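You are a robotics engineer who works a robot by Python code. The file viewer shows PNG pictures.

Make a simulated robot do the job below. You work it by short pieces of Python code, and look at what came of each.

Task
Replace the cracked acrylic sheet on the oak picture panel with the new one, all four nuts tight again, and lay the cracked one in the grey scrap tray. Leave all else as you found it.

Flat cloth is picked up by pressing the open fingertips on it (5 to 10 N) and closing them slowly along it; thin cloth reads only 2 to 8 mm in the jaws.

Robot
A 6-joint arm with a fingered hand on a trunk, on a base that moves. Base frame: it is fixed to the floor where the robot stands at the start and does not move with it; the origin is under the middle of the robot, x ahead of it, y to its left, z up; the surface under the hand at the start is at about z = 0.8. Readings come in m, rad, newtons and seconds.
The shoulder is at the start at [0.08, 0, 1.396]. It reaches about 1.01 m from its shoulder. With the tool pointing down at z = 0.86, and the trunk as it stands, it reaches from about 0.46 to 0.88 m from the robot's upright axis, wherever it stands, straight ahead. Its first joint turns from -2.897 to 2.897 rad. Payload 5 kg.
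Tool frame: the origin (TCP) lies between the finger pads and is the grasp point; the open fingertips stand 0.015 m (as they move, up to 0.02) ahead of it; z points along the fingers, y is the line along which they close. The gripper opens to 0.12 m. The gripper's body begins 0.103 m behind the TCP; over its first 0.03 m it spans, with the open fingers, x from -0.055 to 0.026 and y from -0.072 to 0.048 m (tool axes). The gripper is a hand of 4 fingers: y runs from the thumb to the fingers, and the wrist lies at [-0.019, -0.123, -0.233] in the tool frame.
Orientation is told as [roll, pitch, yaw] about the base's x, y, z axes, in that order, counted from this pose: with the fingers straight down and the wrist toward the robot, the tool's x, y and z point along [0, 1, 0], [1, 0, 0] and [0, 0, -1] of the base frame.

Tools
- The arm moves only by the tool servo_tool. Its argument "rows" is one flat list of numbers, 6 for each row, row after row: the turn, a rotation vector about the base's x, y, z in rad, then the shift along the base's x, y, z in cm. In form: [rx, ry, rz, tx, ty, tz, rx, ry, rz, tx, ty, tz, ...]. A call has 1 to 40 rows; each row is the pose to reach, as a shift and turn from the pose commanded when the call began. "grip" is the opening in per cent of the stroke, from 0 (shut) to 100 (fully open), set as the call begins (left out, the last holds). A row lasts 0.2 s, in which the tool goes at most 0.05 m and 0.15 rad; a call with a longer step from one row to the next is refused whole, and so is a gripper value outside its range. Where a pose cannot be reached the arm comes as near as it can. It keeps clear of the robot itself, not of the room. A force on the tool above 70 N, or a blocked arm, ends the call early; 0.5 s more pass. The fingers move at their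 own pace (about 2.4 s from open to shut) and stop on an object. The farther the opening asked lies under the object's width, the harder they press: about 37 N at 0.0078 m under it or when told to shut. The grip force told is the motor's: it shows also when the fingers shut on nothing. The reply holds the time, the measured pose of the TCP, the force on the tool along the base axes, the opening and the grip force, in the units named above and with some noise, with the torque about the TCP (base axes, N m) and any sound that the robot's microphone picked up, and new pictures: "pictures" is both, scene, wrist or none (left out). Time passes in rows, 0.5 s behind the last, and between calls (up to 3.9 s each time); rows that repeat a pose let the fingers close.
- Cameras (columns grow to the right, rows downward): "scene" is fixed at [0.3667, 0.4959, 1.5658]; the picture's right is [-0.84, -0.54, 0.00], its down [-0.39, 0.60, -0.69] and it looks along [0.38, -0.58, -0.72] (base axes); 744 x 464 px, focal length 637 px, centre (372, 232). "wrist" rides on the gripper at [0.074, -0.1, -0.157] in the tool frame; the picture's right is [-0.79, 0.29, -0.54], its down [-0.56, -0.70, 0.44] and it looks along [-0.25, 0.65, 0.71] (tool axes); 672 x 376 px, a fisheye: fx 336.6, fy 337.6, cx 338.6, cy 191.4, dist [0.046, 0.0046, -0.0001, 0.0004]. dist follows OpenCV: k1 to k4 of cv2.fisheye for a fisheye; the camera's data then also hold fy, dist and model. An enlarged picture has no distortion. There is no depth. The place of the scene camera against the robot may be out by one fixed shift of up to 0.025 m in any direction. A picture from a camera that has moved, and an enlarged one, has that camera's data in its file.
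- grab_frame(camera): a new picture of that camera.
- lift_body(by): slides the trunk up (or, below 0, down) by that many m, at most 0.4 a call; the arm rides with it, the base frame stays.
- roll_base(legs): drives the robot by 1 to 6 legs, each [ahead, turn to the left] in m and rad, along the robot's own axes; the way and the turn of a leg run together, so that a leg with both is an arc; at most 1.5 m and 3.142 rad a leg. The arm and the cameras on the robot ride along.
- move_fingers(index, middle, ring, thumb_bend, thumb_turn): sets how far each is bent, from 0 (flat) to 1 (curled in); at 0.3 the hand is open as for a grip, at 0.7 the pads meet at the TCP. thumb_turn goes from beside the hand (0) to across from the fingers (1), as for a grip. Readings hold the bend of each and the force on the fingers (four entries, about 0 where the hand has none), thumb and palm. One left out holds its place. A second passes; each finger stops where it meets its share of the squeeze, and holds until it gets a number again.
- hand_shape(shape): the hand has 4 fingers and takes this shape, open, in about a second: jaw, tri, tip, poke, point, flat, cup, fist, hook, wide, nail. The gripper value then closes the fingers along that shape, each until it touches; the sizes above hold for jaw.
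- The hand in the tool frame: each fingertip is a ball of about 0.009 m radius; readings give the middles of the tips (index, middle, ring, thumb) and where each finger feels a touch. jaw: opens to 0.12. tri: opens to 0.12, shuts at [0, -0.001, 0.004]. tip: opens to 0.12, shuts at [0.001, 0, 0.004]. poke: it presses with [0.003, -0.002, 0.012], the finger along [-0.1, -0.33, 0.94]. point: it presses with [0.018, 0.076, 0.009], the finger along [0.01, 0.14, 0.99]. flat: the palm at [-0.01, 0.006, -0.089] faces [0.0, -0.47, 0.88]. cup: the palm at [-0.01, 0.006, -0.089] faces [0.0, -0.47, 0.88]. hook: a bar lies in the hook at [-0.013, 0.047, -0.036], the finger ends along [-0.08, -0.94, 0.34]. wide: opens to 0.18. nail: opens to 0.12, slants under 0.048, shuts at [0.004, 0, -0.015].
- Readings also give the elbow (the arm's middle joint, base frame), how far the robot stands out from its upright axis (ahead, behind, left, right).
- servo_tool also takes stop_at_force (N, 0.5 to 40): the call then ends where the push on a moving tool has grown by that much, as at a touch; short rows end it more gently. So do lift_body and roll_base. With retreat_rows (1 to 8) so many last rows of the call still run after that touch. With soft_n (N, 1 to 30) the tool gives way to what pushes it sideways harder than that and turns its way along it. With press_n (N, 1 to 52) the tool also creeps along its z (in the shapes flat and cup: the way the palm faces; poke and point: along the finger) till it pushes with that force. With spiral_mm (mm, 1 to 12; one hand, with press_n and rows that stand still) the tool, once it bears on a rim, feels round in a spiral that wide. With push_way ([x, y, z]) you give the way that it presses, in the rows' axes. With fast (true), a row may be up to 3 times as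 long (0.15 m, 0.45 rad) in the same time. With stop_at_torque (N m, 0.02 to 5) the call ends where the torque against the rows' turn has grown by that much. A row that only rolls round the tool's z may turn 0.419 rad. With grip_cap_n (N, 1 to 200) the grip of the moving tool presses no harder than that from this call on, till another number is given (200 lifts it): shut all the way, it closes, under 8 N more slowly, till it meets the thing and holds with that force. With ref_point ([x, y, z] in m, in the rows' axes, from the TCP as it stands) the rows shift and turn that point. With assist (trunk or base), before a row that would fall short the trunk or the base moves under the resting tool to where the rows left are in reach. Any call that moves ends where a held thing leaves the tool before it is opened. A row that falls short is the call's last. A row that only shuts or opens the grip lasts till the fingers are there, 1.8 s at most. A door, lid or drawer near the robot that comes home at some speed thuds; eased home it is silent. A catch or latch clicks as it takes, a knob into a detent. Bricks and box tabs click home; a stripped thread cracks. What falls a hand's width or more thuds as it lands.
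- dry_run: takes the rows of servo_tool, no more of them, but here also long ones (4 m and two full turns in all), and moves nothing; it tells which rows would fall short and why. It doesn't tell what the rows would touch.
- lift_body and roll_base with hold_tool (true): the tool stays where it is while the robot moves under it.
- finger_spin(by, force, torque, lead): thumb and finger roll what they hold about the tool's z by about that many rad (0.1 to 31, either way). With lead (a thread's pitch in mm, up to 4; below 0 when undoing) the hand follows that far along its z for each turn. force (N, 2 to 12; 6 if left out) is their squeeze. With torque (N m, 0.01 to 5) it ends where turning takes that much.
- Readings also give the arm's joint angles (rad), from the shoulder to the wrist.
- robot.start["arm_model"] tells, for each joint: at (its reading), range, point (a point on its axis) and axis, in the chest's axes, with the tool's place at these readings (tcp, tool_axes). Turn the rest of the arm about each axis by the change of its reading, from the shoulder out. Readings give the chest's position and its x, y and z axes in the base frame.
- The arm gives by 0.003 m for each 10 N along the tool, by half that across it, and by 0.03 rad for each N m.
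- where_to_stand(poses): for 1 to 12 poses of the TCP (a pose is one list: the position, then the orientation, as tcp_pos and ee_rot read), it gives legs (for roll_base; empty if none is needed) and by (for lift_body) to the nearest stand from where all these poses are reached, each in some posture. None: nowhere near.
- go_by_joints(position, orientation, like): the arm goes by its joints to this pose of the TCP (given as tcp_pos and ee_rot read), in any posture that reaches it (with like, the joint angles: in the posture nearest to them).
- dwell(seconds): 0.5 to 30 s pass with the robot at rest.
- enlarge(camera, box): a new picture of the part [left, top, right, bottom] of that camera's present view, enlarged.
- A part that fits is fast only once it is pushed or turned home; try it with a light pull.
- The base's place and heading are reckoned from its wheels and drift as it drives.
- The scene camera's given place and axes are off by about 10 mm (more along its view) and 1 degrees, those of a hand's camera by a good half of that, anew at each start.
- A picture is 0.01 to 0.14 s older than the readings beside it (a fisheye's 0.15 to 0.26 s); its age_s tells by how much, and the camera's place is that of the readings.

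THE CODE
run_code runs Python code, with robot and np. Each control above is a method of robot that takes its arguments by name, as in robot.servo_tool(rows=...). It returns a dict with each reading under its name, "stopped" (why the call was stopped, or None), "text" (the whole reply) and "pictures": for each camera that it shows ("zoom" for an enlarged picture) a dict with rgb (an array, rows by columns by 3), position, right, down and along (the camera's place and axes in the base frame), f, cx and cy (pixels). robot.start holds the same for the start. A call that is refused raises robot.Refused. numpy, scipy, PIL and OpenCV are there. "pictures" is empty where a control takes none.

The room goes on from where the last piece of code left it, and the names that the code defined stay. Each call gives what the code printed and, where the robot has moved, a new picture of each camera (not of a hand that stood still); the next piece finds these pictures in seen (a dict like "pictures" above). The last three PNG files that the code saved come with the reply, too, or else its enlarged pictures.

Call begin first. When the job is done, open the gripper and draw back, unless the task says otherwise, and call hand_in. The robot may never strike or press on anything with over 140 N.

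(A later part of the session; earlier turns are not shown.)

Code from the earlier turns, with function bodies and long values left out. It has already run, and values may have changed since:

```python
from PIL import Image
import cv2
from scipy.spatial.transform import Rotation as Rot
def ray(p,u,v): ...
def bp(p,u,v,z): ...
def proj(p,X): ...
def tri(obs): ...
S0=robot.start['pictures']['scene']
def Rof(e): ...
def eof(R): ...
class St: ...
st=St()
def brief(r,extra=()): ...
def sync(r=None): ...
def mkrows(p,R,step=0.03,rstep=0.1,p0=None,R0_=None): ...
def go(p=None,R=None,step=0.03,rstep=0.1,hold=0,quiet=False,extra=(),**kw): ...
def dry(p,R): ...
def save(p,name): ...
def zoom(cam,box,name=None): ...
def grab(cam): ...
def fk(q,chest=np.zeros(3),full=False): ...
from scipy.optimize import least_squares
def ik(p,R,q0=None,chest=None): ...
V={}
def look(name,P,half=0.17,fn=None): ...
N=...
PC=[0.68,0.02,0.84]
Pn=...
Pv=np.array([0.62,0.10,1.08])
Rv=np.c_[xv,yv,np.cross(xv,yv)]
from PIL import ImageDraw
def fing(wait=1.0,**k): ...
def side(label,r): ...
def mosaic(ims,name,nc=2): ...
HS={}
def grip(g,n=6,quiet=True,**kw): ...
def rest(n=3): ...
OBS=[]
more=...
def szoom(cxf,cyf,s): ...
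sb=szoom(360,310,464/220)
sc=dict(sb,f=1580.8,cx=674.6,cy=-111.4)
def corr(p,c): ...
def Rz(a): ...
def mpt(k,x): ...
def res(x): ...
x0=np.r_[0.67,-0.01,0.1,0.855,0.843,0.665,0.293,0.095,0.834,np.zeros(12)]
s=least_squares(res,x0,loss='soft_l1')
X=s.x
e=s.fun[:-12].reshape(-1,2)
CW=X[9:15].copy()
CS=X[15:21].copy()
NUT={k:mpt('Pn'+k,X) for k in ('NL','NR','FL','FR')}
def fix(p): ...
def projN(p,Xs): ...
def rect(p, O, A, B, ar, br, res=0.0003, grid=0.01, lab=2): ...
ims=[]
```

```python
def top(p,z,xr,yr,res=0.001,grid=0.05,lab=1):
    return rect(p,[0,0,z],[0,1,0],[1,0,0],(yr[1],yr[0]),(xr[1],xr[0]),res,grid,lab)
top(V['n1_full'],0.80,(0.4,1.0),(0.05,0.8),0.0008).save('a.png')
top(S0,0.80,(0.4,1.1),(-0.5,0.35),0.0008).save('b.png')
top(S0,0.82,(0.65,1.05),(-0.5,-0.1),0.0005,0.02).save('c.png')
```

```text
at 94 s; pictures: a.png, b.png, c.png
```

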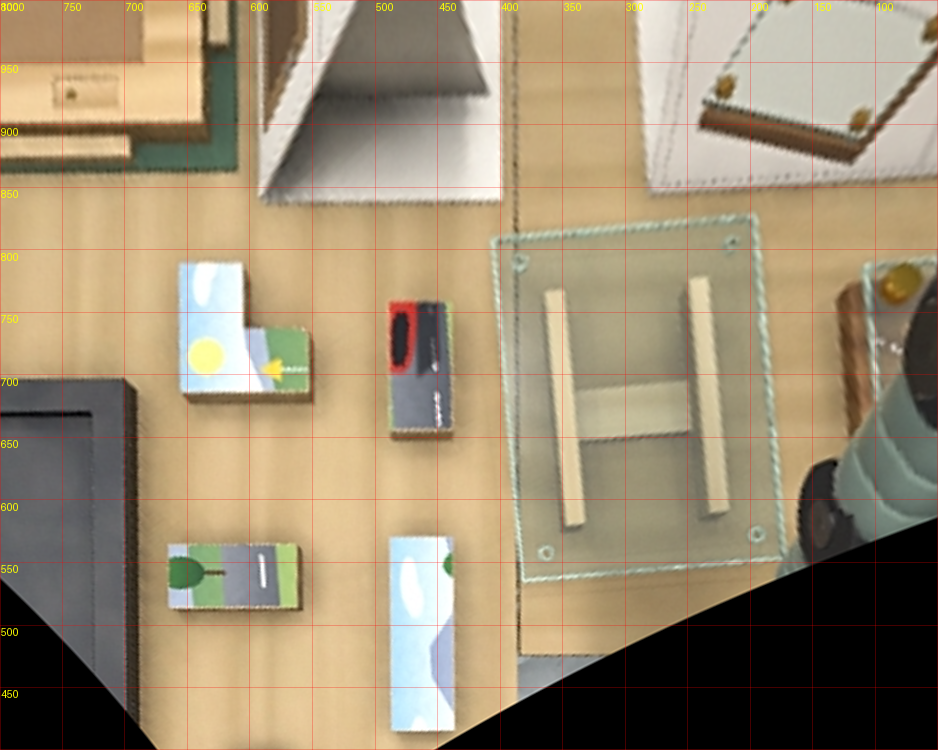

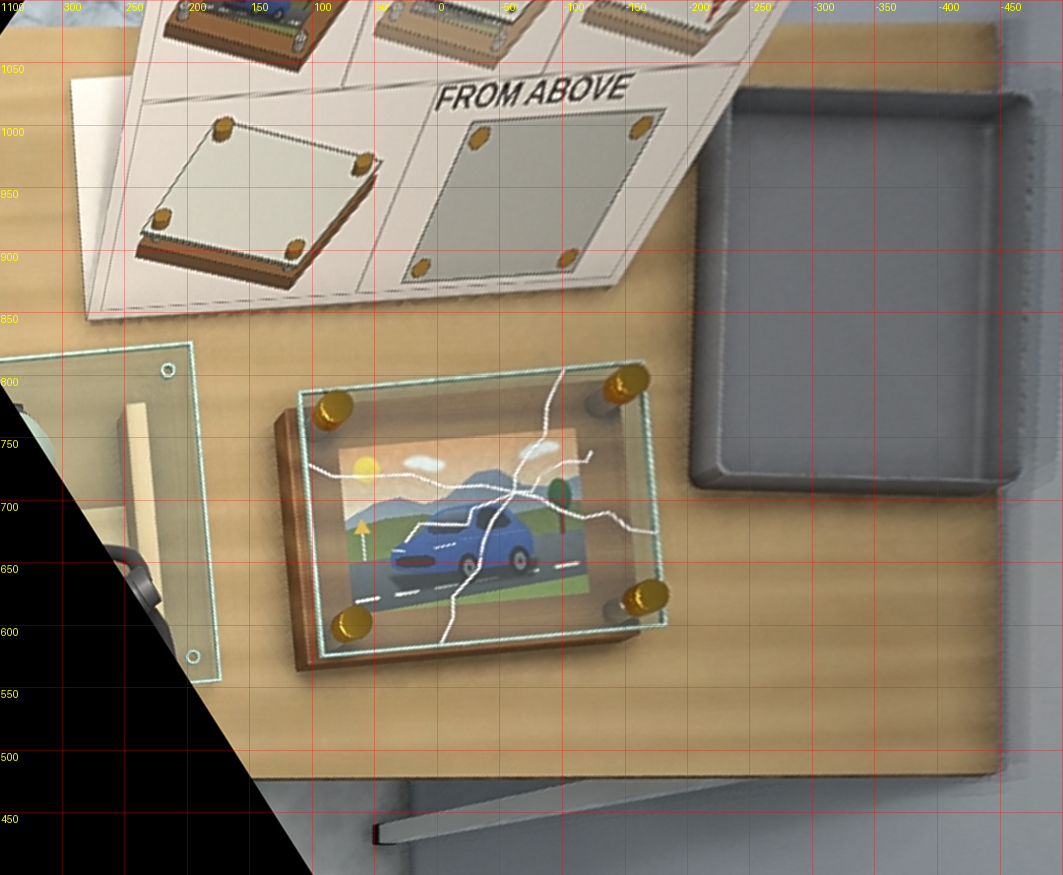

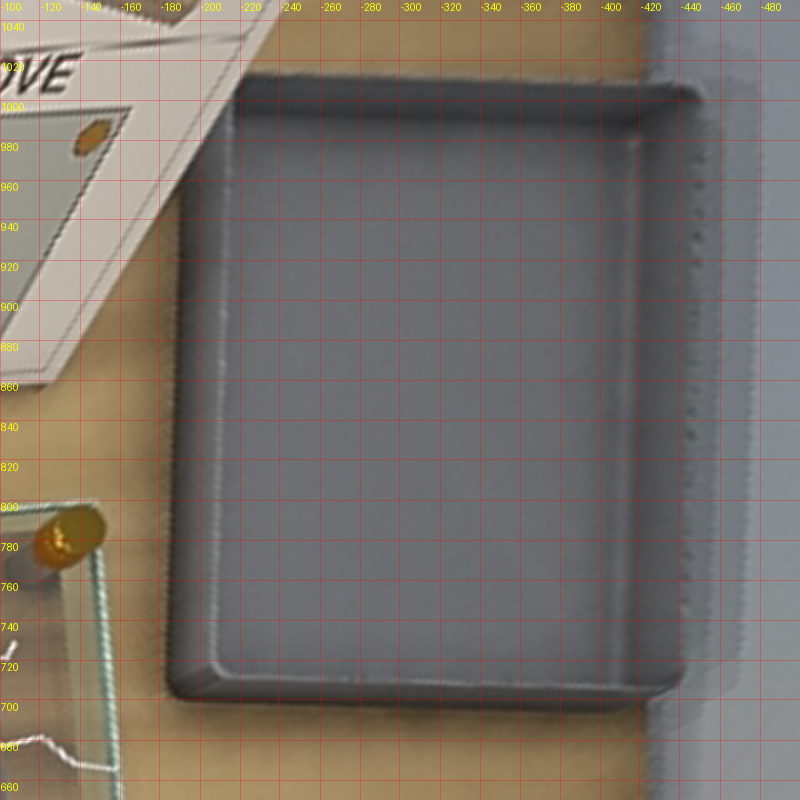

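```python
go([0.55,0.0,1.05],Rof([0,0,-0.3]),quiet=True)
go(Pv,Rv,hold=2)
ims=[]
def prof(r,big=False):
    R=Rof(r['ee_rot']);P=np.array(r['tcp_pos'])
    if big:
        c=proj(fix(S0),P-0.14*R[:,2]-0.06*R[:,1]);z=zoom('scene',[c[0]-190,c[1]-150,c[0]+190,c[1]+150])
        return rect(z,P-0.019*R[:,0],R[:,1],R[:,2],(0.09,-0.25),(-0.33,0.03),0.0004)
    c=proj(fix(S0),P-0.04*R[:,2]);z=zoom('scene',[c[0]-80,c[1]-70,c[0]+80,c[1]+70])
    print(r['bend'],r['fingertips'])
    return rect(z,P+0.004*R[:,0],R[:,1],R[:,2],(0.06,-0.07),(-0.08,0.03),0.00025)
fing(thumb_bend=.55,thumb_turn=1)
for b in (0.74,0.77,0.80,0.83):
    ims.append(prof(fing(index=b,middle=b,ring=b,wait=1.5)))
mosaic(ims,'a.png')
prof(st.last,True).save('b.png')
```

```text
t 99.8 stop None pos [0.6177, 0.1007, 1.0797] rot [0.813, -0.194, 0.371] F [0.1, 0.1, 0.7] T [0.04, -0.03, 0.02] w 0.1184 g 0.0 ff [0.0, 0.1, 0.1, 0.0, 0.0, 0.0]
   | mean force: [0.13, 0.26, 0.34]
   | joints allow a turn about the tool's z of: [1.571, -1.396]
[0.74, 0.74, 0.74, 0.58, 1.0] [[0.007, -0.0017, -0.0023], [-0.014, -0.0016, -0.0035], [-0.0335, -0.0003, -0.0072], [0.0002, -0.0333, 0.0038]]
[0.77, 0.77, 0.77, 0.58, 1.0] [[0.0073, -0.0087, -0.0093], [-0.0129, -0.005, -0.0113], [-0.0343, -0.0081, -0.015], [0.0002, -0.0333, 0.0038]]
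[0.8, 0.8, 0.8, 0.58, 1.0] [[0.007, -0.0141, -0.0156], [-0.0142, -0.0113, -0.0188], [-0.0332, -0.0129, -0.023], [0.0002, -0.0333, 0.0038]]
[0.83, 0.83, 0.83, 0.42, 1.0] [[0.0071, -0.0169, -0.025], [-0.013, -0.013, -0.0269], [-0.032, -0.0171, -0.0322], [0.0002, -0.0333, 0.0038]]
Traceback (most recent call last):
  File "code17", line 17, in <module>
    prof(st.last,True).save('b.png')
    ~~~~^^^^^^^^^^^^^^
  File "code17", line 8, in prof
    c=proj(fix(S0),P-0.14*R[:,2]-0.06*R[:,1]);z=zoom('scene',[c[0]-190,c[1]-150,c[0]+190,c[1]+150])
                                                ~~~~^^^^^^^^^^^^^^^^^^^^^^^^^^^^^^^^^^^^^^^^^^^^^^^
  File "code3", line 39, in zoom
    p=robot.enlarge(camera=cam,box=[int(b) for b in box])['pictures']['zoom']
      ~~~~~~~~~~~~~^^^^^^^^^^^^^^^^^^^^^^^^^^^^^^^^^^^^^^
Refused: -13 is not a number from 0 to 464
at 112 s; pictures: scene, wrist, a.png
```

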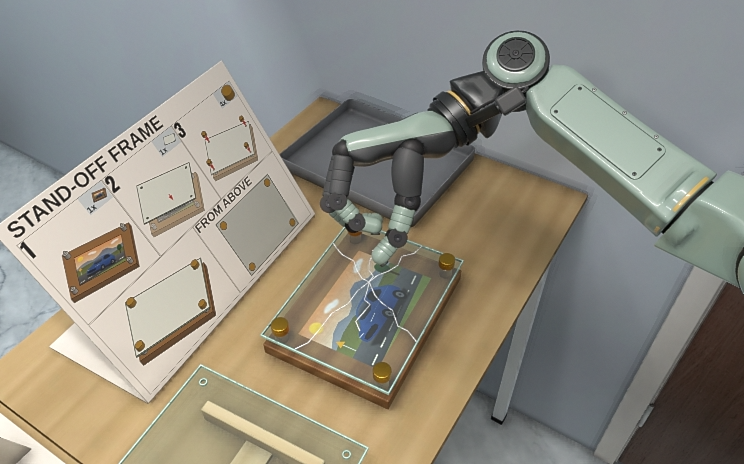

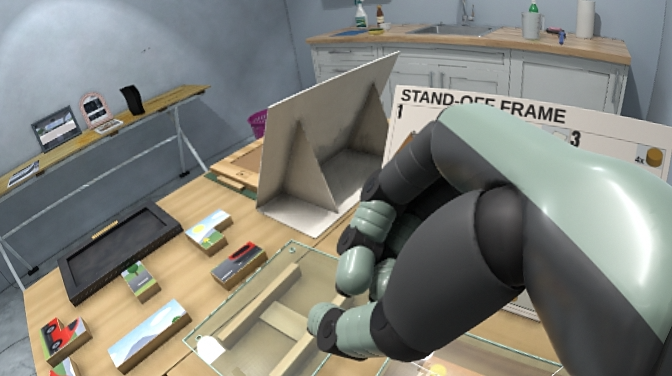

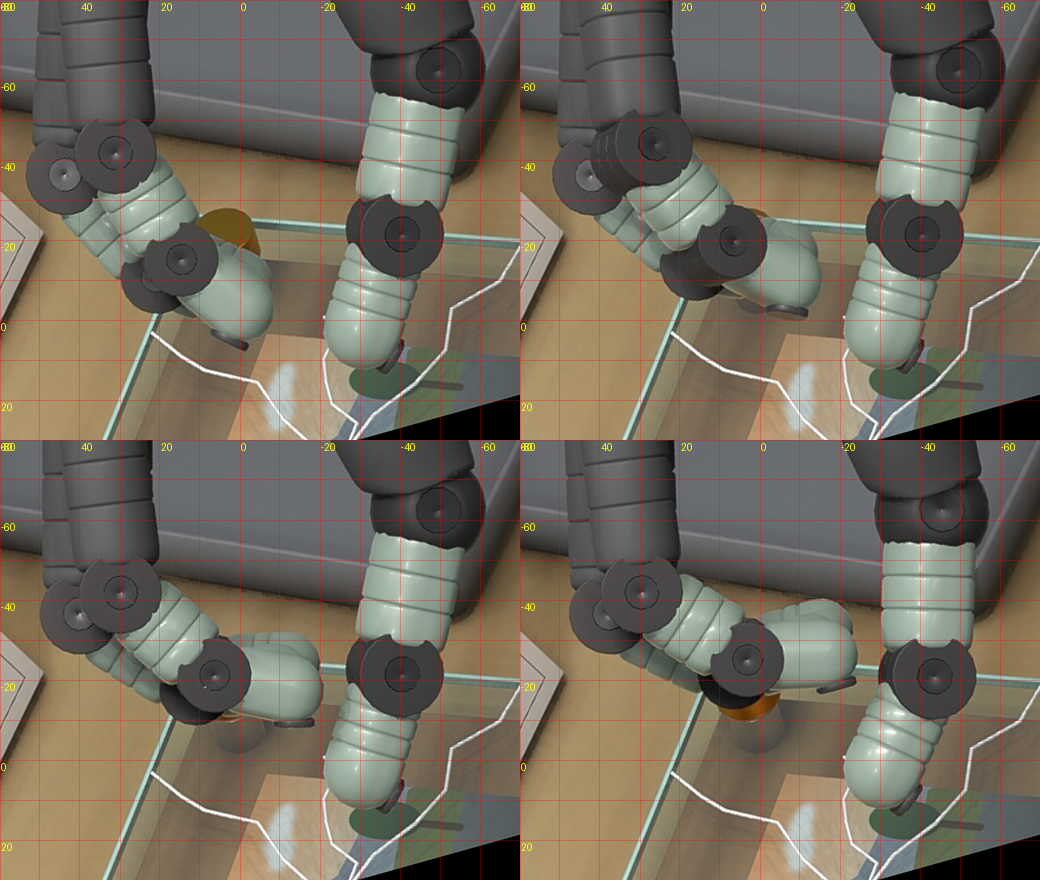

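```python
def zoom(cam,box,name=None):
    W,H=(744,464) if cam=='scene' else (672,376)
    box=[int(np.clip(b,0,m)) for b,m in zip(box,(W,H,W,H))]
    p=robot.enlarge(camera=cam,box=box)['pictures']['zoom']
    if name: save(p,name)
    return p
prof(st.last,True).save('b.png')
r=st.last;P,R,pts=fk(r['joint angles'],np.array(r['chest position']),True)
print([R.T@(p-P) for p in pts])
```

```text
[array([ 0.5511, -0.4202, -0.3799]), array([ 0.4762, -0.4403, -0.3091]), array([ 0.1287, -0.3997, -0.0973]), array([ 0.06  , -0.3113, -0.1253]), array([-0.0195, -0.1228, -0.233 ]), array([-0.0195, -0.0807, -0.1771])]
at 112 s; pictures: b.png
```

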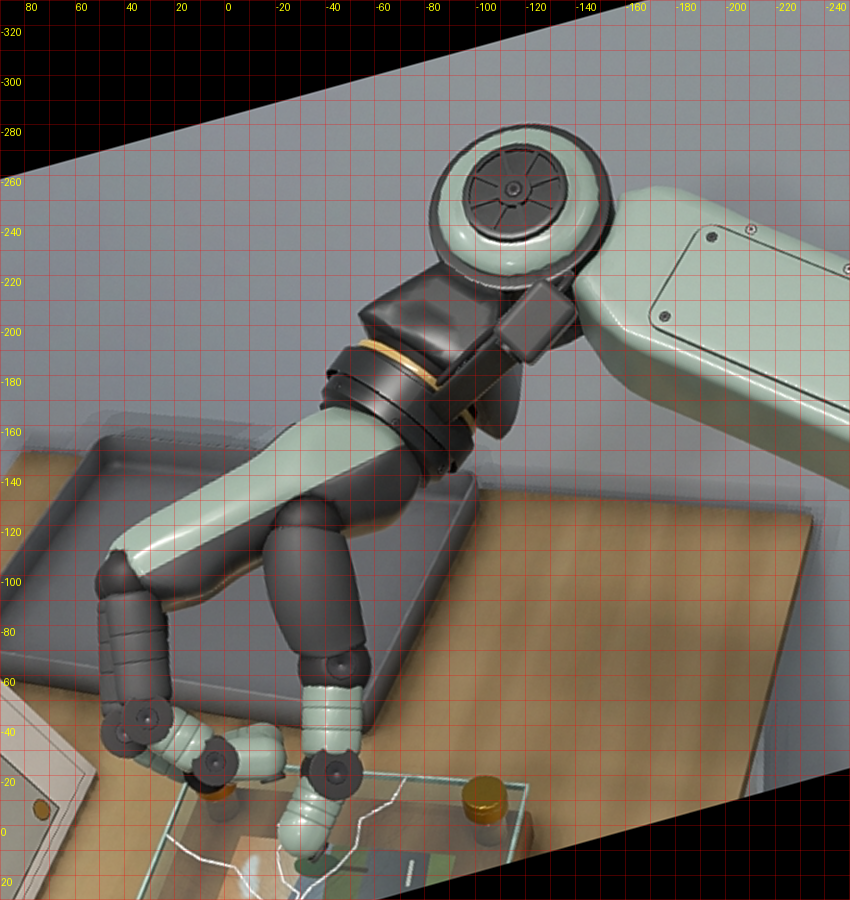

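```python
def meas(n=3):
    rs=[robot.dwell(seconds=0.5) for i in range(n)];st.last=rs[-1]
    P=np.mean([r['tcp_pos'] for r in rs],0);R=Rot.from_matrix([Rof(r['ee_rot']) for r in rs]).mean().as_matrix()
    st.mP,st.mR=P,R;st.mF=np.mean([r['mean force'] for r in rs],0);st.mT=np.mean([r['wrist_torque'] for r in rs],0);st.tips=np.mean([r['fingertips'] for r in rs],0)
    return P,R
def gop(p,R=None,n=3,**kw):
    R=st.R if R is None else R
    r=go(p,R,quiet=True,**kw)
    if r['stopped'] or 'out of reach' in r['text']: print('!!',r['text']);return r
    st.p,st.R=meas(n)
    if np.linalg.norm(st.p-p)>0.0006 or np.linalg.norm(Rot.from_matrix(R@st.R.T).as_rotvec())>0.003: r=go(p,R,quiet=True)
    st.p,st.R=np.array(p,float),R
    return r
robot.hand_shape(shape='tip');grip(32,2)
RD=Rof([0,0,0])
go([0.60,0.09,1.0],RD,quiet=True)
gop(np.r_[NUT['NL'][:2],0.885],RD)
rs=[robot.dwell(seconds=0.5) for i in range(8)]
print(np.mean([r['tcp_pos'] for r in rs],0),np.std([r['tcp_pos'] for r in rs],0),np.mean([r['ee_rot'] for r in rs],0),np.std([r['ee_rot'] for r in rs],0))
HE=[]
for i in range(6):
    r=robot.dwell(seconds=.5);p=grab('wrist');R=Rof(r['ee_rot'])
    HE.append(np.c_[R.T@(p['position']-np.array(r['tcp_pos'])),R.T@p['right'],R.T@p['down'],R.T@p['along']])
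print(np.mean(HE,0),np.std(HE,0));HE=np.mean(HE,0)
print(r['fingertips'],r['width'])
def wz(P,half=0.04):
    p=fix(grab('wrist'));c=proj(p,P);d=np.linalg.norm(np.array(P)-p['position']);h=max(20,337*half/d)
    return zoom('wrist',[c[0]-h,c[1]-h,c[0]+h,c[1]+h])
def sz(P,half=0.04):
    p=fix(S0);c=proj(p,P);d=np.linalg.norm(np.array(P)-p['position']);h=max(20,637*half/d)
    return zoom('scene',[c[0]-h*1.6,c[1]-h,c[0]+h*1.6,c[1]+h])
def mark(z,pts=(),circ=(),col=(255,0,0)):
    im=Image.fromarray(z['rgb']);d=ImageDraw.Draw(im);q=fix(z)
    for P in pts:
        u=proj(q,P)-0.5;d.line([u[0]-4,u[1],u[0]+4,u[1]],fill=col);d.line([u[0],u[1]-4,u[0],u[1]+4],fill=col)
    for P,rad in circ:
        for a in np.linspace(0,2*np.pi,48):
            u=proj(q,np.array(P)+rad*np.array([np.cos(a),np.sin(a),0]))-0.5;d.point([u[0],u[1]],fill=col);d.point([u[0]+1,u[1]],fill=col)
    return im
P,R=meas();tp=[P+R@t for t in st.tips]
mark(wz(P-[0,0,0.015],0.05),tp,[(NUT['NL'],0.012)]).save('a.png')
mark(sz(P-[0,0,0.015],0.05),tp,[(NUT['NL'],0.012)]).save('b.png')
```

```text
[0.5833 0.0978 0.8861] [0. 0. 0.] [0.003 0.003 0.007] [0. 0. 0.]
[[ 0.0735 -0.7904 -0.5581 -0.2525]
 [-0.0982  0.2862 -0.7008  0.6534]
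 [-0.1567 -0.5417  0.4442  0.7137]] [[0. 0. 0. 0.]
 [0. 0. 0. 0.]
 [0. 0. 0. 0.]]
[[0.0001, 0.028, 0.0042], [-0.0121, -0.0046, -0.0562], [-0.033, -0.0081, -0.0669], [0.0003, -0.0293, 0.0045]] 0.037
at 129 s; pictures: scene, wrist, a.png, b.png
```

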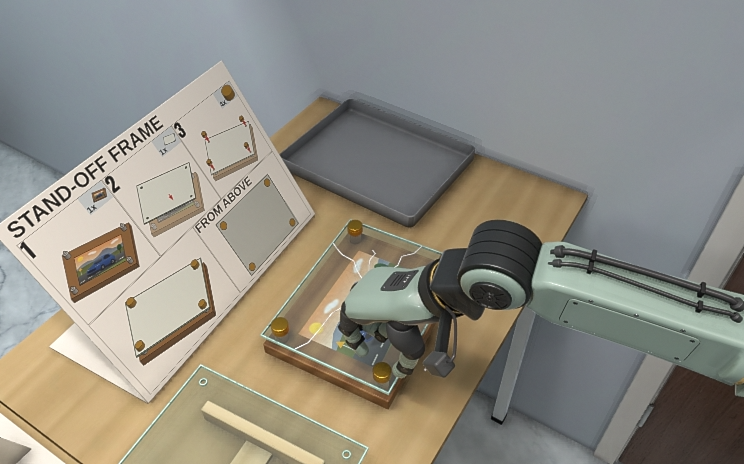

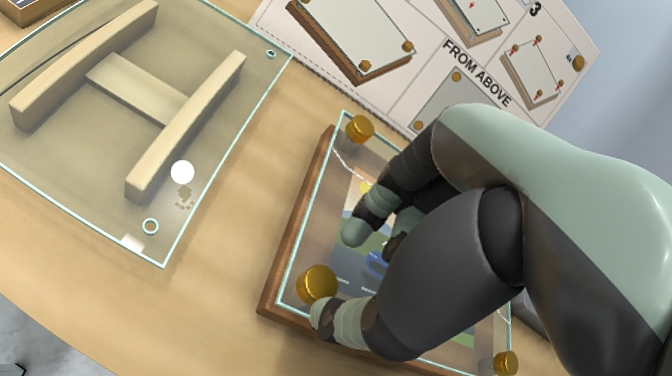

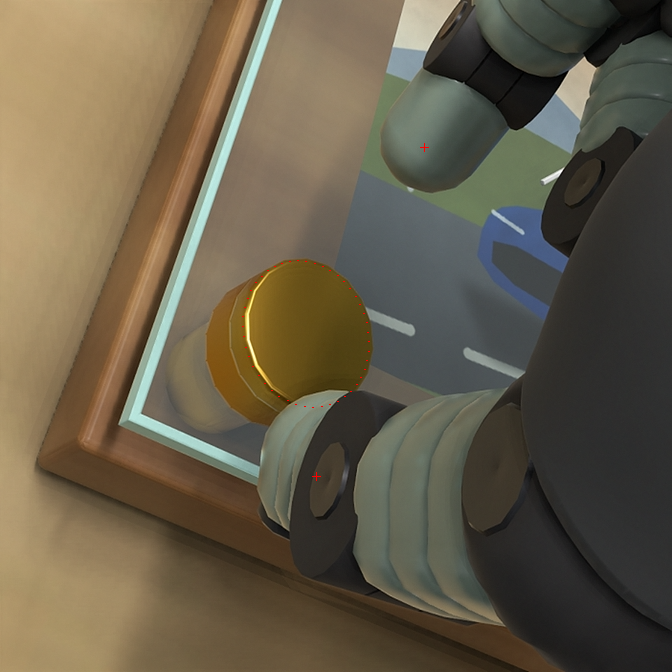

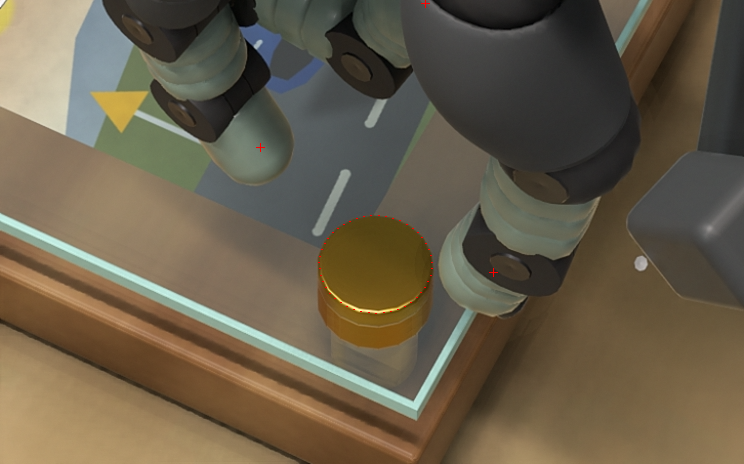

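```python
def meas(n=1):
    r=robot.dwell(seconds=0.6);st.last=r
    st.mP,st.mR=np.array(r['tcp_pos']),Rof(r['ee_rot']);st.mF=np.array(r['mean force']);st.tips=np.array(r['fingertips'])
    return st.mP,st.mR
gop(np.r_[NUT['NL'][:2],0.868],RD)
r=go(np.r_[NUT['NL'][:2],0.852],step=0.001,stop_at_force=2,extra=('fingertips',))
meas();brief(st.last,('fingertips',))
```

```text
t 134.7 stop None pos [0.5858, 0.0946, 0.8604] rot [-0.003, -0.027, -0.011] F [3.2, -4.0, 9.7] T [0.11, 0.06, -0.05] w 0.0398 g 0.1 ff [0.4, 0.0, 0.0, 0.0, 0.1, 0.0]
   | fingertips: [[0.0001, 0.0285, 0.0049], [-0.0105, -0.0053, -0.0556], [-0.033, -0.0081, -0.0669], [0.0003, -0.0293, 0.0045]]
   | touch: [[0.0032, 0.0306, 0.0149], -, -, -]
   | joints allow a turn about the tool's z of: [2.094, -2.094]
t 135.3 stop None pos [0.5856, 0.0947, 0.8604] rot [-0.003, -0.027, -0.011] F [2.6, -3.8, 10.5] T [0.08, 0.06, -0.02] w 0.0398 g 0.0 ff [0.5, 0.0, 0.0, 0.0, 0.0, 0.0]
   | mean force: [0.58, -6.41, 14.53]
   | fingertips: [[0.0001, 0.0285, 0.0049], [-0.0105, -0.0053, -0.0556], [-0.033, -0.0081, -0.0669], [0.0003, -0.0293, 0.0045]]
   | touch: [[0.0038, 0.0317, 0.0146], -, -, -]
at 135 s; pictures: scene, wrist
```

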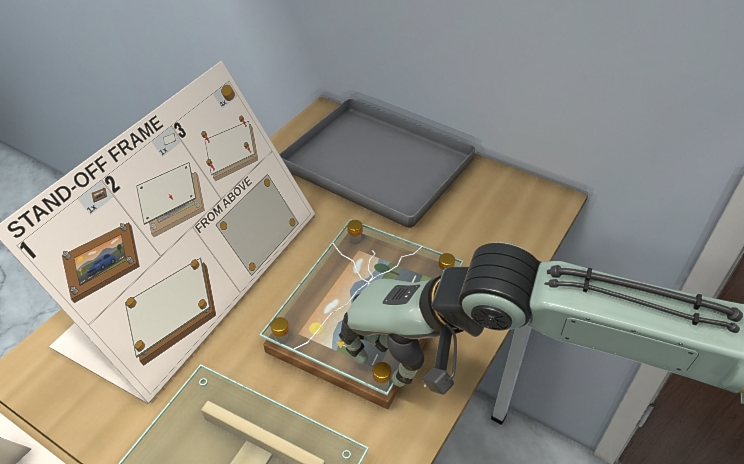

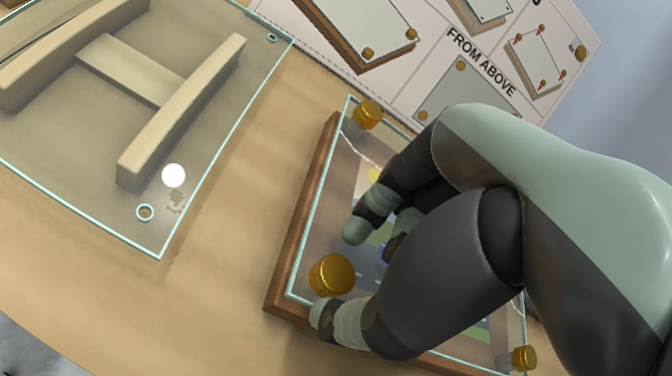

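```python
print(r['text'])
go(np.r_[NUT['NL'][:2],0.870],step=0.004,hold=2)
r=go(np.r_[NUT['NL'][:2],0.858],step=0.002,stop_at_force=1.5,quiet=True);print(r['text'])
meas();brief(st.last)
```

```text
t: 134.7
tcp_pos: [0.5858, 0.0946, 0.8604]
ee_rot: [-0.003, -0.027, -0.011]
ft_force: [3.2, -4.0, 9.7]
wrist_torque: [0.11, 0.06, -0.05]
width: 0.0398
grip_force: 0.1
shape: tip
bend: [0.56, 0.93, 0.95, 0.58, 1.0]
finger forces: [0.4, 0.0, 0.0, 0.0, 0.1, 0.0]
fingertips: [[0.0001, 0.0285, 0.0049], [-0.0105, -0.0053, -0.0556], [-0.033, -0.0081, -0.0669], [0.0003, -0.0293, 0.0045]]
touch: [[0.0032, 0.0306, 0.0149], -, -, -]
joint angles: [-0.202, 0.021, 0.0, 1.522, -0.173, -0.892, 0.274]
elbow: [0.1261, 0.0095, 1.138]
joints allow a turn about the tool's z of: [2.094, -2.094]
trunk travel left (down, up): [-0.825, 0.015]
robot x, y, heading: [-0.0015, 0.0043, -0.003]
stands out: [0.646, 0.296, 0.338, 0.338]
chest position: [-0.0026, -0.0011, 1.543]
chest axes: [[1.0, -0.0002, 0.0012], [0.0002, 1.0, 0.001], [-0.0012, -0.001, 1.0]]
t 136.8 stop None pos [0.5844, 0.0961, 0.8698] rot [-0.003, -0.004, -0.003] F [0.2, 0.1, -0.1] T [-0.03, 0.03, 0.01] w 0.0388 g 0.1 ff [0.0, 0.1, 0.0, 0.0, 0.1, 0.0]
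   | mean force: [-0.37, 0.21, 0.26]
   | joints allow a turn about the tool's z of: [2.269, -2.269]
t 138.8 stop stopped in row 7: the force on the tool changed by as much as was asked; the commanded pose now lies on the row's line, as far along as the tool got pos [0.5862, 0.0958, 0.8618] rot [-0.003, -0.004, -0.003] F [0.8, -0.8, -0.1] T [-0.02, 0.04, -0.01] w 0.0388 g 0.0 ff [0.0, 0.1, 0.0, 0.0, 0.0, 0.1]
   | joints allow a turn about the tool's z of: [2.094, -2.269]
   | stopped in row 7: the force on the tool changed by as much as was asked; the commanded pose now lies on the row's line, as far along as the tool got
t: 138.8
tcp_pos: [0.5862, 0.0958, 0.8618]
ee_rot: [-0.003, -0.004, -0.003]
ft_force: [0.8, -0.8, -0.1]
wrist_torque: [-0.02, 0.04, -0.01]
width: 0.0388
grip_force: 0.0
shape: tip
bend: [0.57, 0.93, 0.95, 0.58, 1.0]
finger forces: [0.0, 0.1, 0.0, 0.0, 0.0, 0.1]
fingertips: [[0.0004, 0.0288, 0.0054], [-0.0116, -0.0041, -0.0564], [-0.033, -0.0081, -0.0669], [0.0003, -0.0293, 0.0045]]
joint angles: [-0.201, 0.028, 0.0, 1.531, -0.157, -0.925, 0.257]
elbow: [0.1312, 0.0084, 1.136]
joints allow a turn about the tool's z of: [2.094, -2.269]
trunk travel left (down, up): [-0.822, 0.018]
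robot x, y, heading: [-0.0015, 0.0043, -0.003]
stands out: [0.645, 0.296, 0.338, 0.338]
chest position: [0.0005, -0.0001, 1.5424]
chest axes: [[1.0, 0.0, -0.0001], [0.0, 1.0, -0.0001], [0.0001, 0.0001, 1.0]]
stopped in row 7: the force on the tool changed by as much as was asked; the commanded pose now lies on the row's line, as far along as the tool got
t 139.4 stop None pos [0.5859, 0.0957, 0.8619] rot [-0.003, -0.004, -0.003] F [-0.2, 0.3, 0.1] T [-0.01, 0.0, 0.02] w 0.0384 g 0.1 ff [0.0, 0.1, 0.1, 0.1, 0.0, 0.1]
   | mean force: [-0.39, -0.24, 0.41]
at 139 s; pictures: scene, wrist
```

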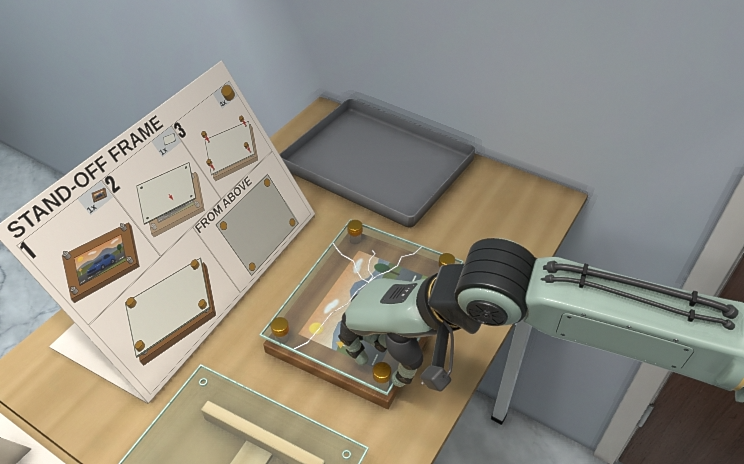

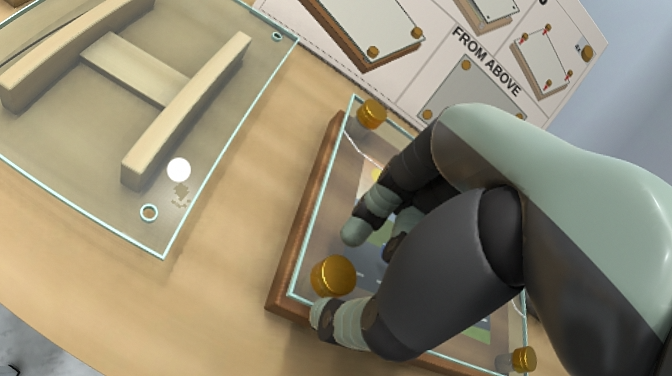

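```python
def spin(**k):
    r=robot.finger_spin(**k);st.last=r;sync(r);brief(r,('fingertips','touch'));return r
def nudge(p,R=None):
    # one correction from the measured pose
    st.p,st.R=meas();r=go(p,st.R if R is None else R,quiet=True,hold=1);return r
nudge(np.r_[NUT['NL'][:2],0.8625],RD);print(meas()[0])
r=grip(0,6,quiet=False,grip_cap_n=8)
z=wz(NUT['NL'],0.035);mark(z,[],[(NUT['NL'],0.012)]).save('a.png')
r=spin(by=-6.28,force=10,lead=-1.0)
z=wz(NUT['NL'],0.035);mark(z,[],[(NUT['NL'],0.012)]).save('b.png')
mark(sz(NUT['NL'],0.035),[],[(NUT['NL'],0.012)]).save('c.png')
```

```text
[0.5821 0.0981 0.8633]
t 143.6 stop None pos [0.5818, 0.0981, 0.8634] rot [-0.003, 0.009, -0.003] F [-0.6, 0.7, 1.4] T [0.02, 0.01, 0.0] w 0.0199 g 7.8 ff [6.0, 0.1, 0.0, 0.0, 7.3, 0.0]
   | mean force: [-0.77, 0.08, 0.29]
   | bend: [0.63, 1.0, 1.0, 0.63, 1.0]
   | fingertips: [[0.0008, 0.0187, 0.0044], [-0.0115, -0.0032, -0.0682], [-0.0332, -0.0062, -0.0773], [0.0, -0.0202, 0.0022]]
   | touch: [[0.0008, 0.0117, 0.0053], -, -, [0.0001, -0.0132, 0.0035]]
   | joints allow a turn about the tool's z of: [2.269, -2.269]
t 186.1 stop None pos [0.5806, 0.0968, 0.8647] rot [-0.005, 0.002, -0.011] F [0.7, -0.4, 0.2] T [0.03, -0.02, 0.0] w 0.0294 g 0.0 ff [0.1, 0.0, 0.0, 0.0, 0.0, 0.0]
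   | mean force: [0.04, 0.07, -0.03]
   | fingertips: [[0.0008, 0.0248, 0.0053], [-0.0106, -0.0053, -0.0559], [-0.0325, -0.0082, -0.0664], [-0.0002, -0.0251, 0.0034]]
   | fingers rolled: -6.283
   | strokes: 4
at 186 s; pictures: scene, wrist, a.png, b.png, c.png
```

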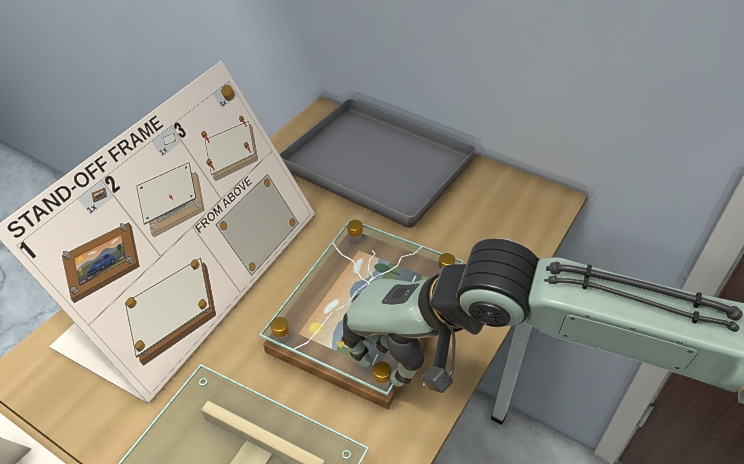

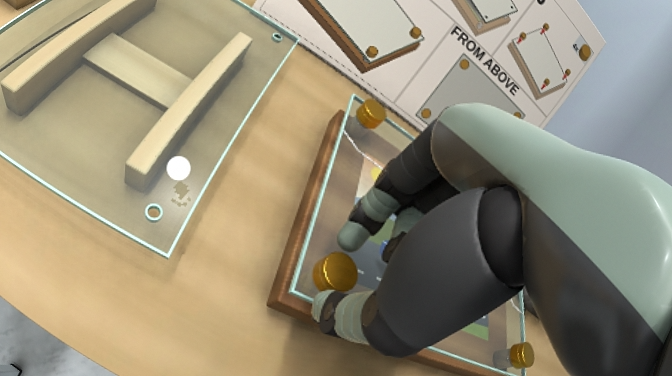

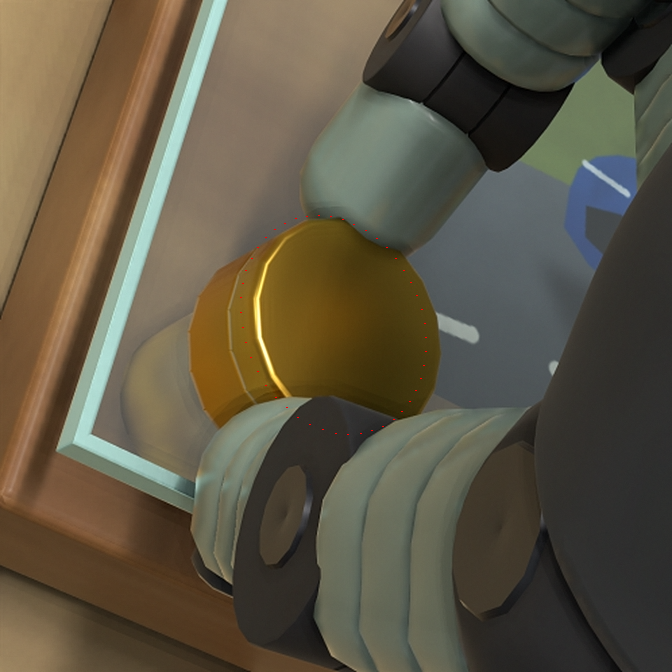

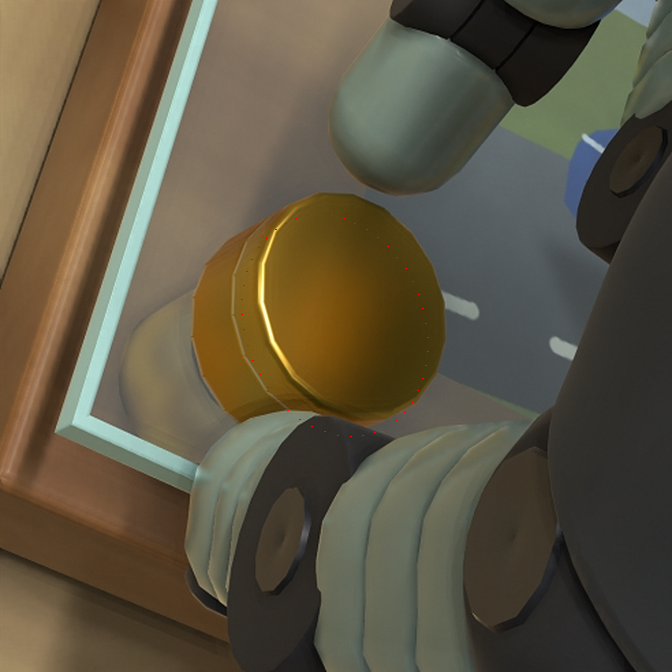

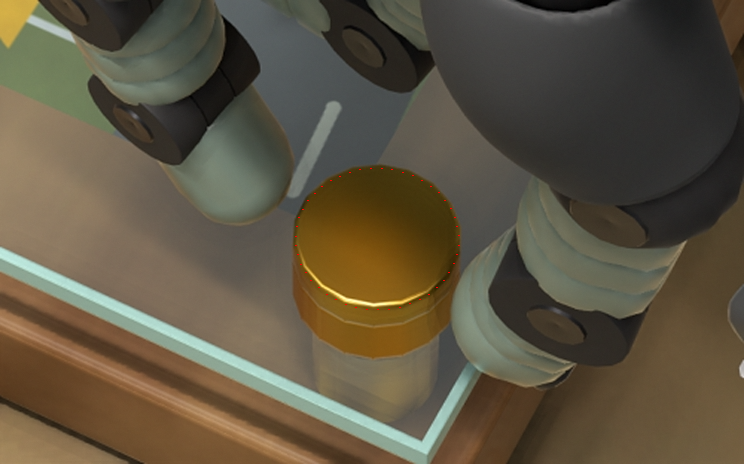

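```python
nudge(np.r_[NUT['NL'][:2],0.8635],RD);print(meas()[0])
r=spin(by=-18.85,force=8,lead=-1.0)
z=wz(NUT['NL'],0.035);mark(z,[],[(NUT['NL'],0.012)]).save('b.png')
mark(sz(NUT['NL'],0.035),[],[(NUT['NL'],0.012),(NUT['NL']+[0,0,0.004],0.012)]).save('c.png')
```

```text
[0.5839 0.0977 0.863 ]
t 250.8 stop None pos [0.5817, 0.0981, 0.8677] rot [-0.003, 0.005, 1.917] F [-0.1, -0.4, -0.2] T [-0.01, 0.01, -0.01] w 0.0281 g 0.0 ff [0.0, 0.0, 0.0, 0.0, 0.0, 0.1]
   | mean force: [-0.1, -0.08, 0.15]
   | fingertips: [[0.0007, 0.025, 0.0049], [-0.0119, -0.0053, -0.0562], [-0.0323, -0.0092, -0.0645], [-0.0004, -0.025, 0.0024]]
   | fingers rolled: -11.345
   | strokes: 5
at 251 s; pictures: scene, wrist, b.png, c.png
```

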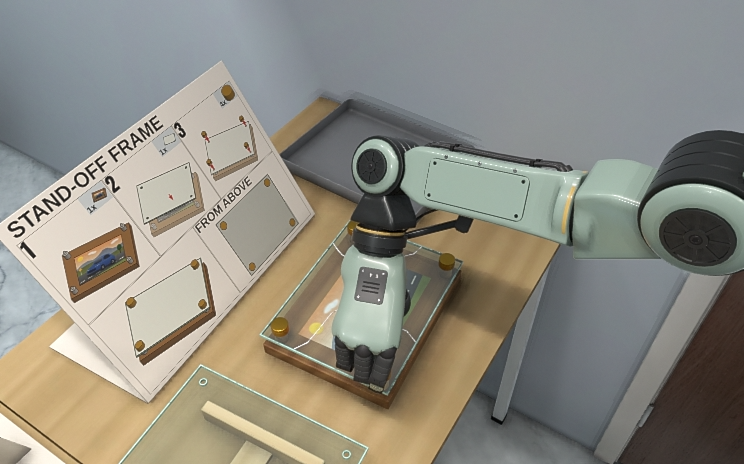

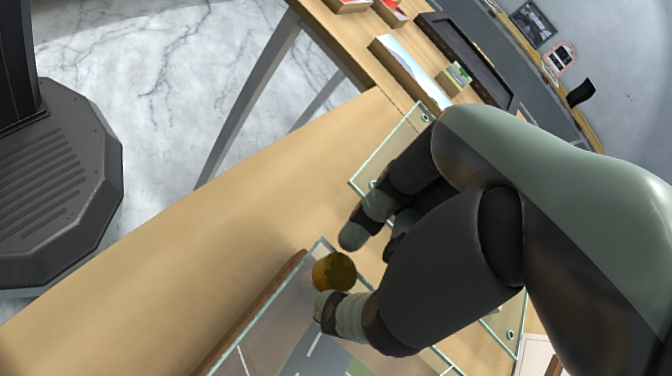

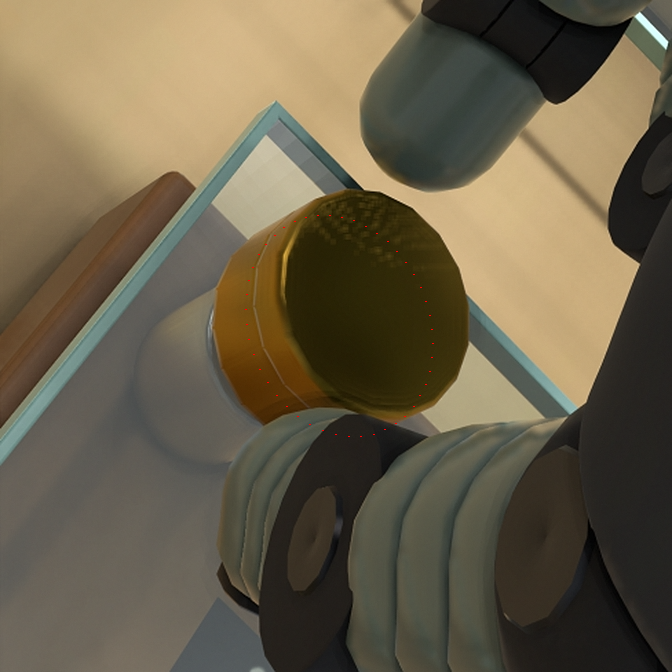

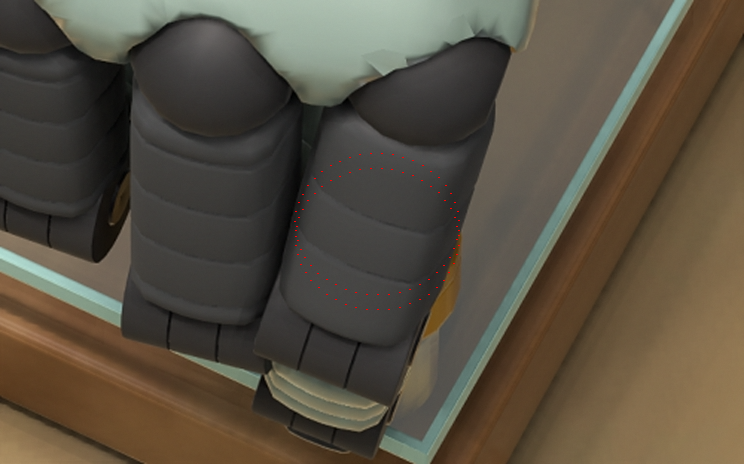

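```python
print(r['text'])
grip(32,3)
go(np.r_[NUT['NL'][:2],0.867],RD,rstep=0.14)
nudge(np.r_[NUT['NL'][:2],0.8655],RD);print(meas()[0])
mark(sz(NUT['NL'],0.035),[],[(NUT['NL'],0.012),(NUT['NL']+[0,0,0.004],0.012)]).save('a.png')
r=spin(by=-9.0,force=8,lead=-1.0)
z=wz(NUT['NL'],0.035);mark(z,[],[(NUT['NL'],0.012)]).save('b.png')
mark(sz(NUT['NL'],0.035),[],[(NUT['NL'],0.012),(NUT['NL']+[0,0,0.004],0.012)]).save('c.png')
```

```text
t: 250.8
tcp_pos: [0.5817, 0.0981, 0.8677]
ee_rot: [-0.003, 0.005, 1.917]
ft_force: [-0.1, -0.4, -0.2]
mean force: [-0.1, -0.08, 0.15]
wrist_torque: [-0.01, 0.01, -0.01]
width: 0.0281
grip_force: 0.0
shape: tip
bend: [0.58, 0.93, 0.95, 0.6, 1.0]
finger forces: [0.0, 0.0, 0.0, 0.0, 0.0, 0.1]
fingertips: [[0.0007, 0.025, 0.0049], [-0.0119, -0.0053, -0.0562], [-0.0323, -0.0092, -0.0645], [-0.0004, -0.025, 0.0024]]
joint angles: [0.019, 0.522, 0.0, 0.841, 0.595, -1.611, -1.986]
elbow: [0.317, -0.0013, 1.2106]
trunk travel left (down, up): [-0.822, 0.018]
robot x, y, heading: [-0.0015, 0.0043, -0.003]
stands out: [0.691, 0.296, 0.338, 0.338]
chest position: [0.0004, -0.0002, 1.5424]
chest axes: [[1.0, 0.0, -0.0001], [0.0, 1.0, 0.0], [0.0001, 0.0, 1.0]]
fingers rolled: -11.345
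strokes: 5
t 255.0 stop None pos [0.5836, 0.098, 0.8658] rot [0.006, -0.002, 0.003] F [0.3, -0.1, -0.6] T [0.01, -0.05, -0.01] w 0.0396 g 0.0 ff [0.0, 0.0, 0.0, 0.0, 0.0, 0.1]
   | joints allow a turn about the tool's z of: [2.269, -2.269]
[0.5811 0.096  0.8661]
t 314.4 stop it has come off its thread and is still held pos [0.5821, 0.0967, 0.8732] rot [-0.015, -0.003, -0.416] F [0.3, 0.3, -1.3] T [-0.01, 0.04, 0.01] w 0.0234 g 7.8 ff [6.9, 0.1, 0.0, 0.0, 6.8, 0.0]
   | fingertips: [[0.0014, 0.0187, 0.0039], [-0.011, -0.0029, -0.0684], [-0.0325, -0.0058, -0.0772], [0.0002, -0.0189, 0.0026]]
   | touch: [[0.0008, 0.0134, 0.004], -, -, [0.0008, -0.0125, 0.0028]]
   | fingers rolled: -9.006
   | strokes: 5
   | stopped: it has come off its thread and is still held
at 314 s; pictures: scene, wrist, a.png, b.png, c.png
```

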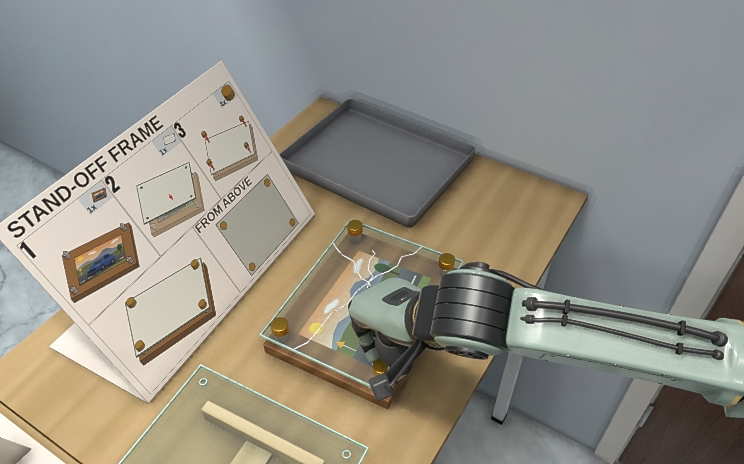

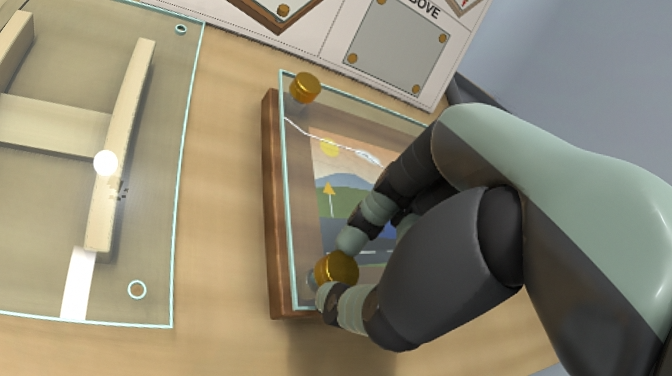

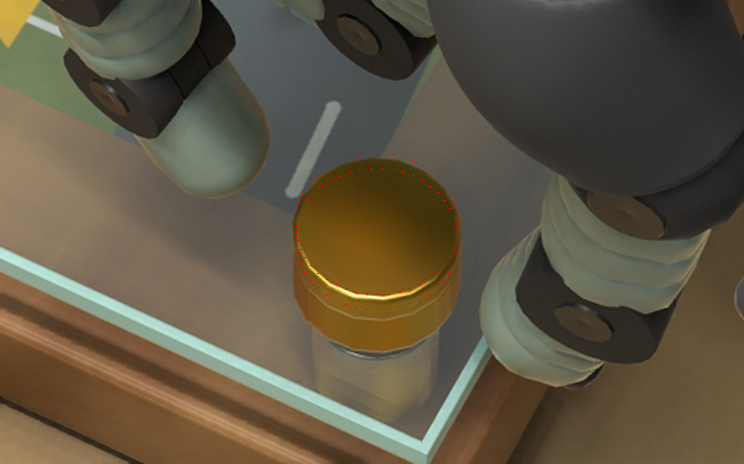

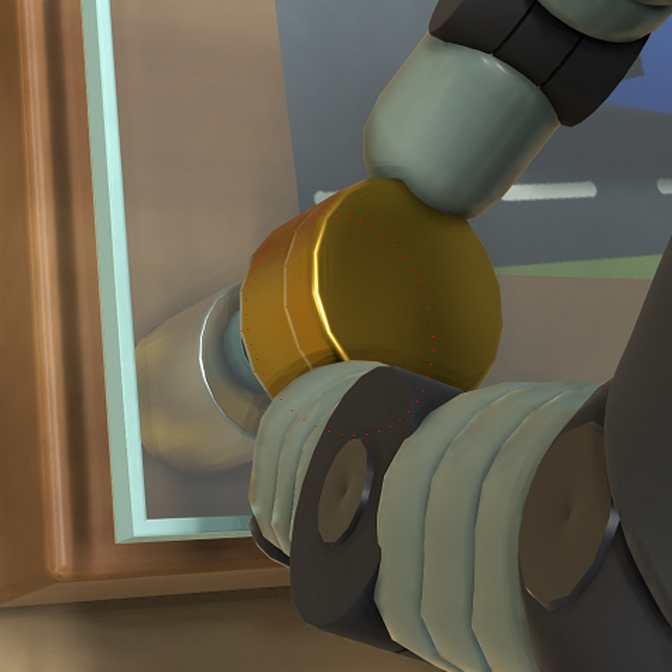

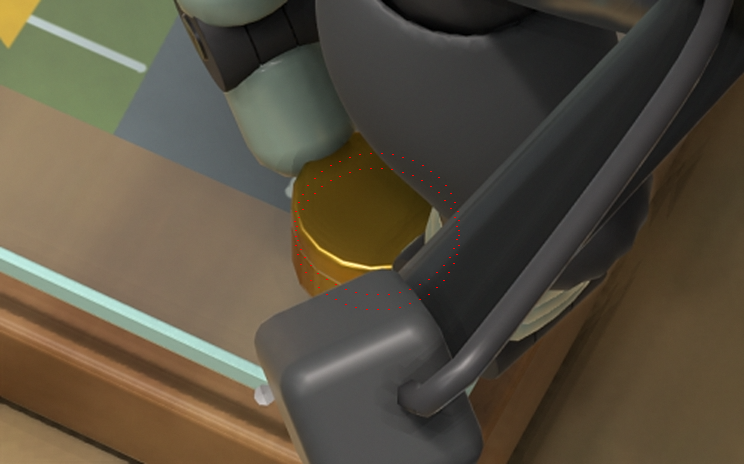

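```python
go(st.p+[0,0,0.03],step=0.005,extra=('touch',))
go(np.r_[st.p[:2],0.93],RD,step=0.01,extra=('touch',))
mark(sz(NUT['NL']-[0,0,0.01],0.03),[],[]).save('a.png')
STORE={'NL':np.array([0.635,-0.335]),'NR':np.array([0.635,-0.29]),'FL':np.array([0.635,-0.245]),'FR':np.array([0.635,-0.20])}
print(ik(np.r_[STORE['NL'],0.82],RD))
go(np.r_[STORE['NL'],0.93],RD,step=0.02,extra=('touch','elbow','stands'))
P,R=meas();wz(P-[0,0,0.005],0.035)['rgb'];mark(wz(P-[0,0,0.005],0.035)).save('b.png')
```

```text
t 316.1 stop None pos [0.5815, 0.0983, 0.9033] rot [-0.013, -0.003, -0.416] F [-0.3, -0.5, 0.1] T [-0.01, -0.01, 0.03] w 0.0234 g 8.0 ff [6.7, 0.0, 0.1, 0.1, 6.8, 0.1]
   | touch: [[0.001, 0.0133, 0.0037], -, -, [0.0005, -0.0126, 0.0031]]
   | joints allow a turn about the tool's z of: [2.269, -3.142]
t 317.5 stop None pos [0.5807, 0.0971, 0.9297] rot [-0.001, -0.004, 0.003] F [0.4, -0.2, -1.0] T [0.0, -0.01, -0.01] w 0.0234 g 7.9 ff [6.8, 0.0, 0.0, 0.0, 6.8, 0.0]
   | touch: [[0.0003, 0.0135, 0.0041], -, -, [0.0004, -0.0117, 0.003]]
   | joints allow a turn about the tool's z of: [2.094, -3.142]
(array([ 0.6866,  0.6183,  0.    ,  0.5115,  0.6293, -0.7046, -1.0862]), np.float64(1.420171618448299e-11), np.float64(0.47659035020400964))
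t 321.1 stop stopped in row 17: the held thing left the tool; the commanded pose is now the measured one pos [0.6157, -0.1927, 0.9278] rot [-0.001, -0.004, 0.001] F [0.2, 0.2, 0.3] T [0.02, 0.03, 0.03] w 0.0103 g 0.1 ff [0.1, 0.0, 0.1, 0.0, 0.0, 0.1]
   | elbow: [0.1847, -0.0527, 1.1515]
   | joints allow a turn about the tool's z of: [2.618, -1.571]
   | stands out: [0.667, 0.296, 0.338, 0.338]
   | heard: thud
   | stopped in row 17: the held thing left the tool; the commanded pose is now the measured one
at 322 s; pictures: scene, wrist, a.png, b.png
```

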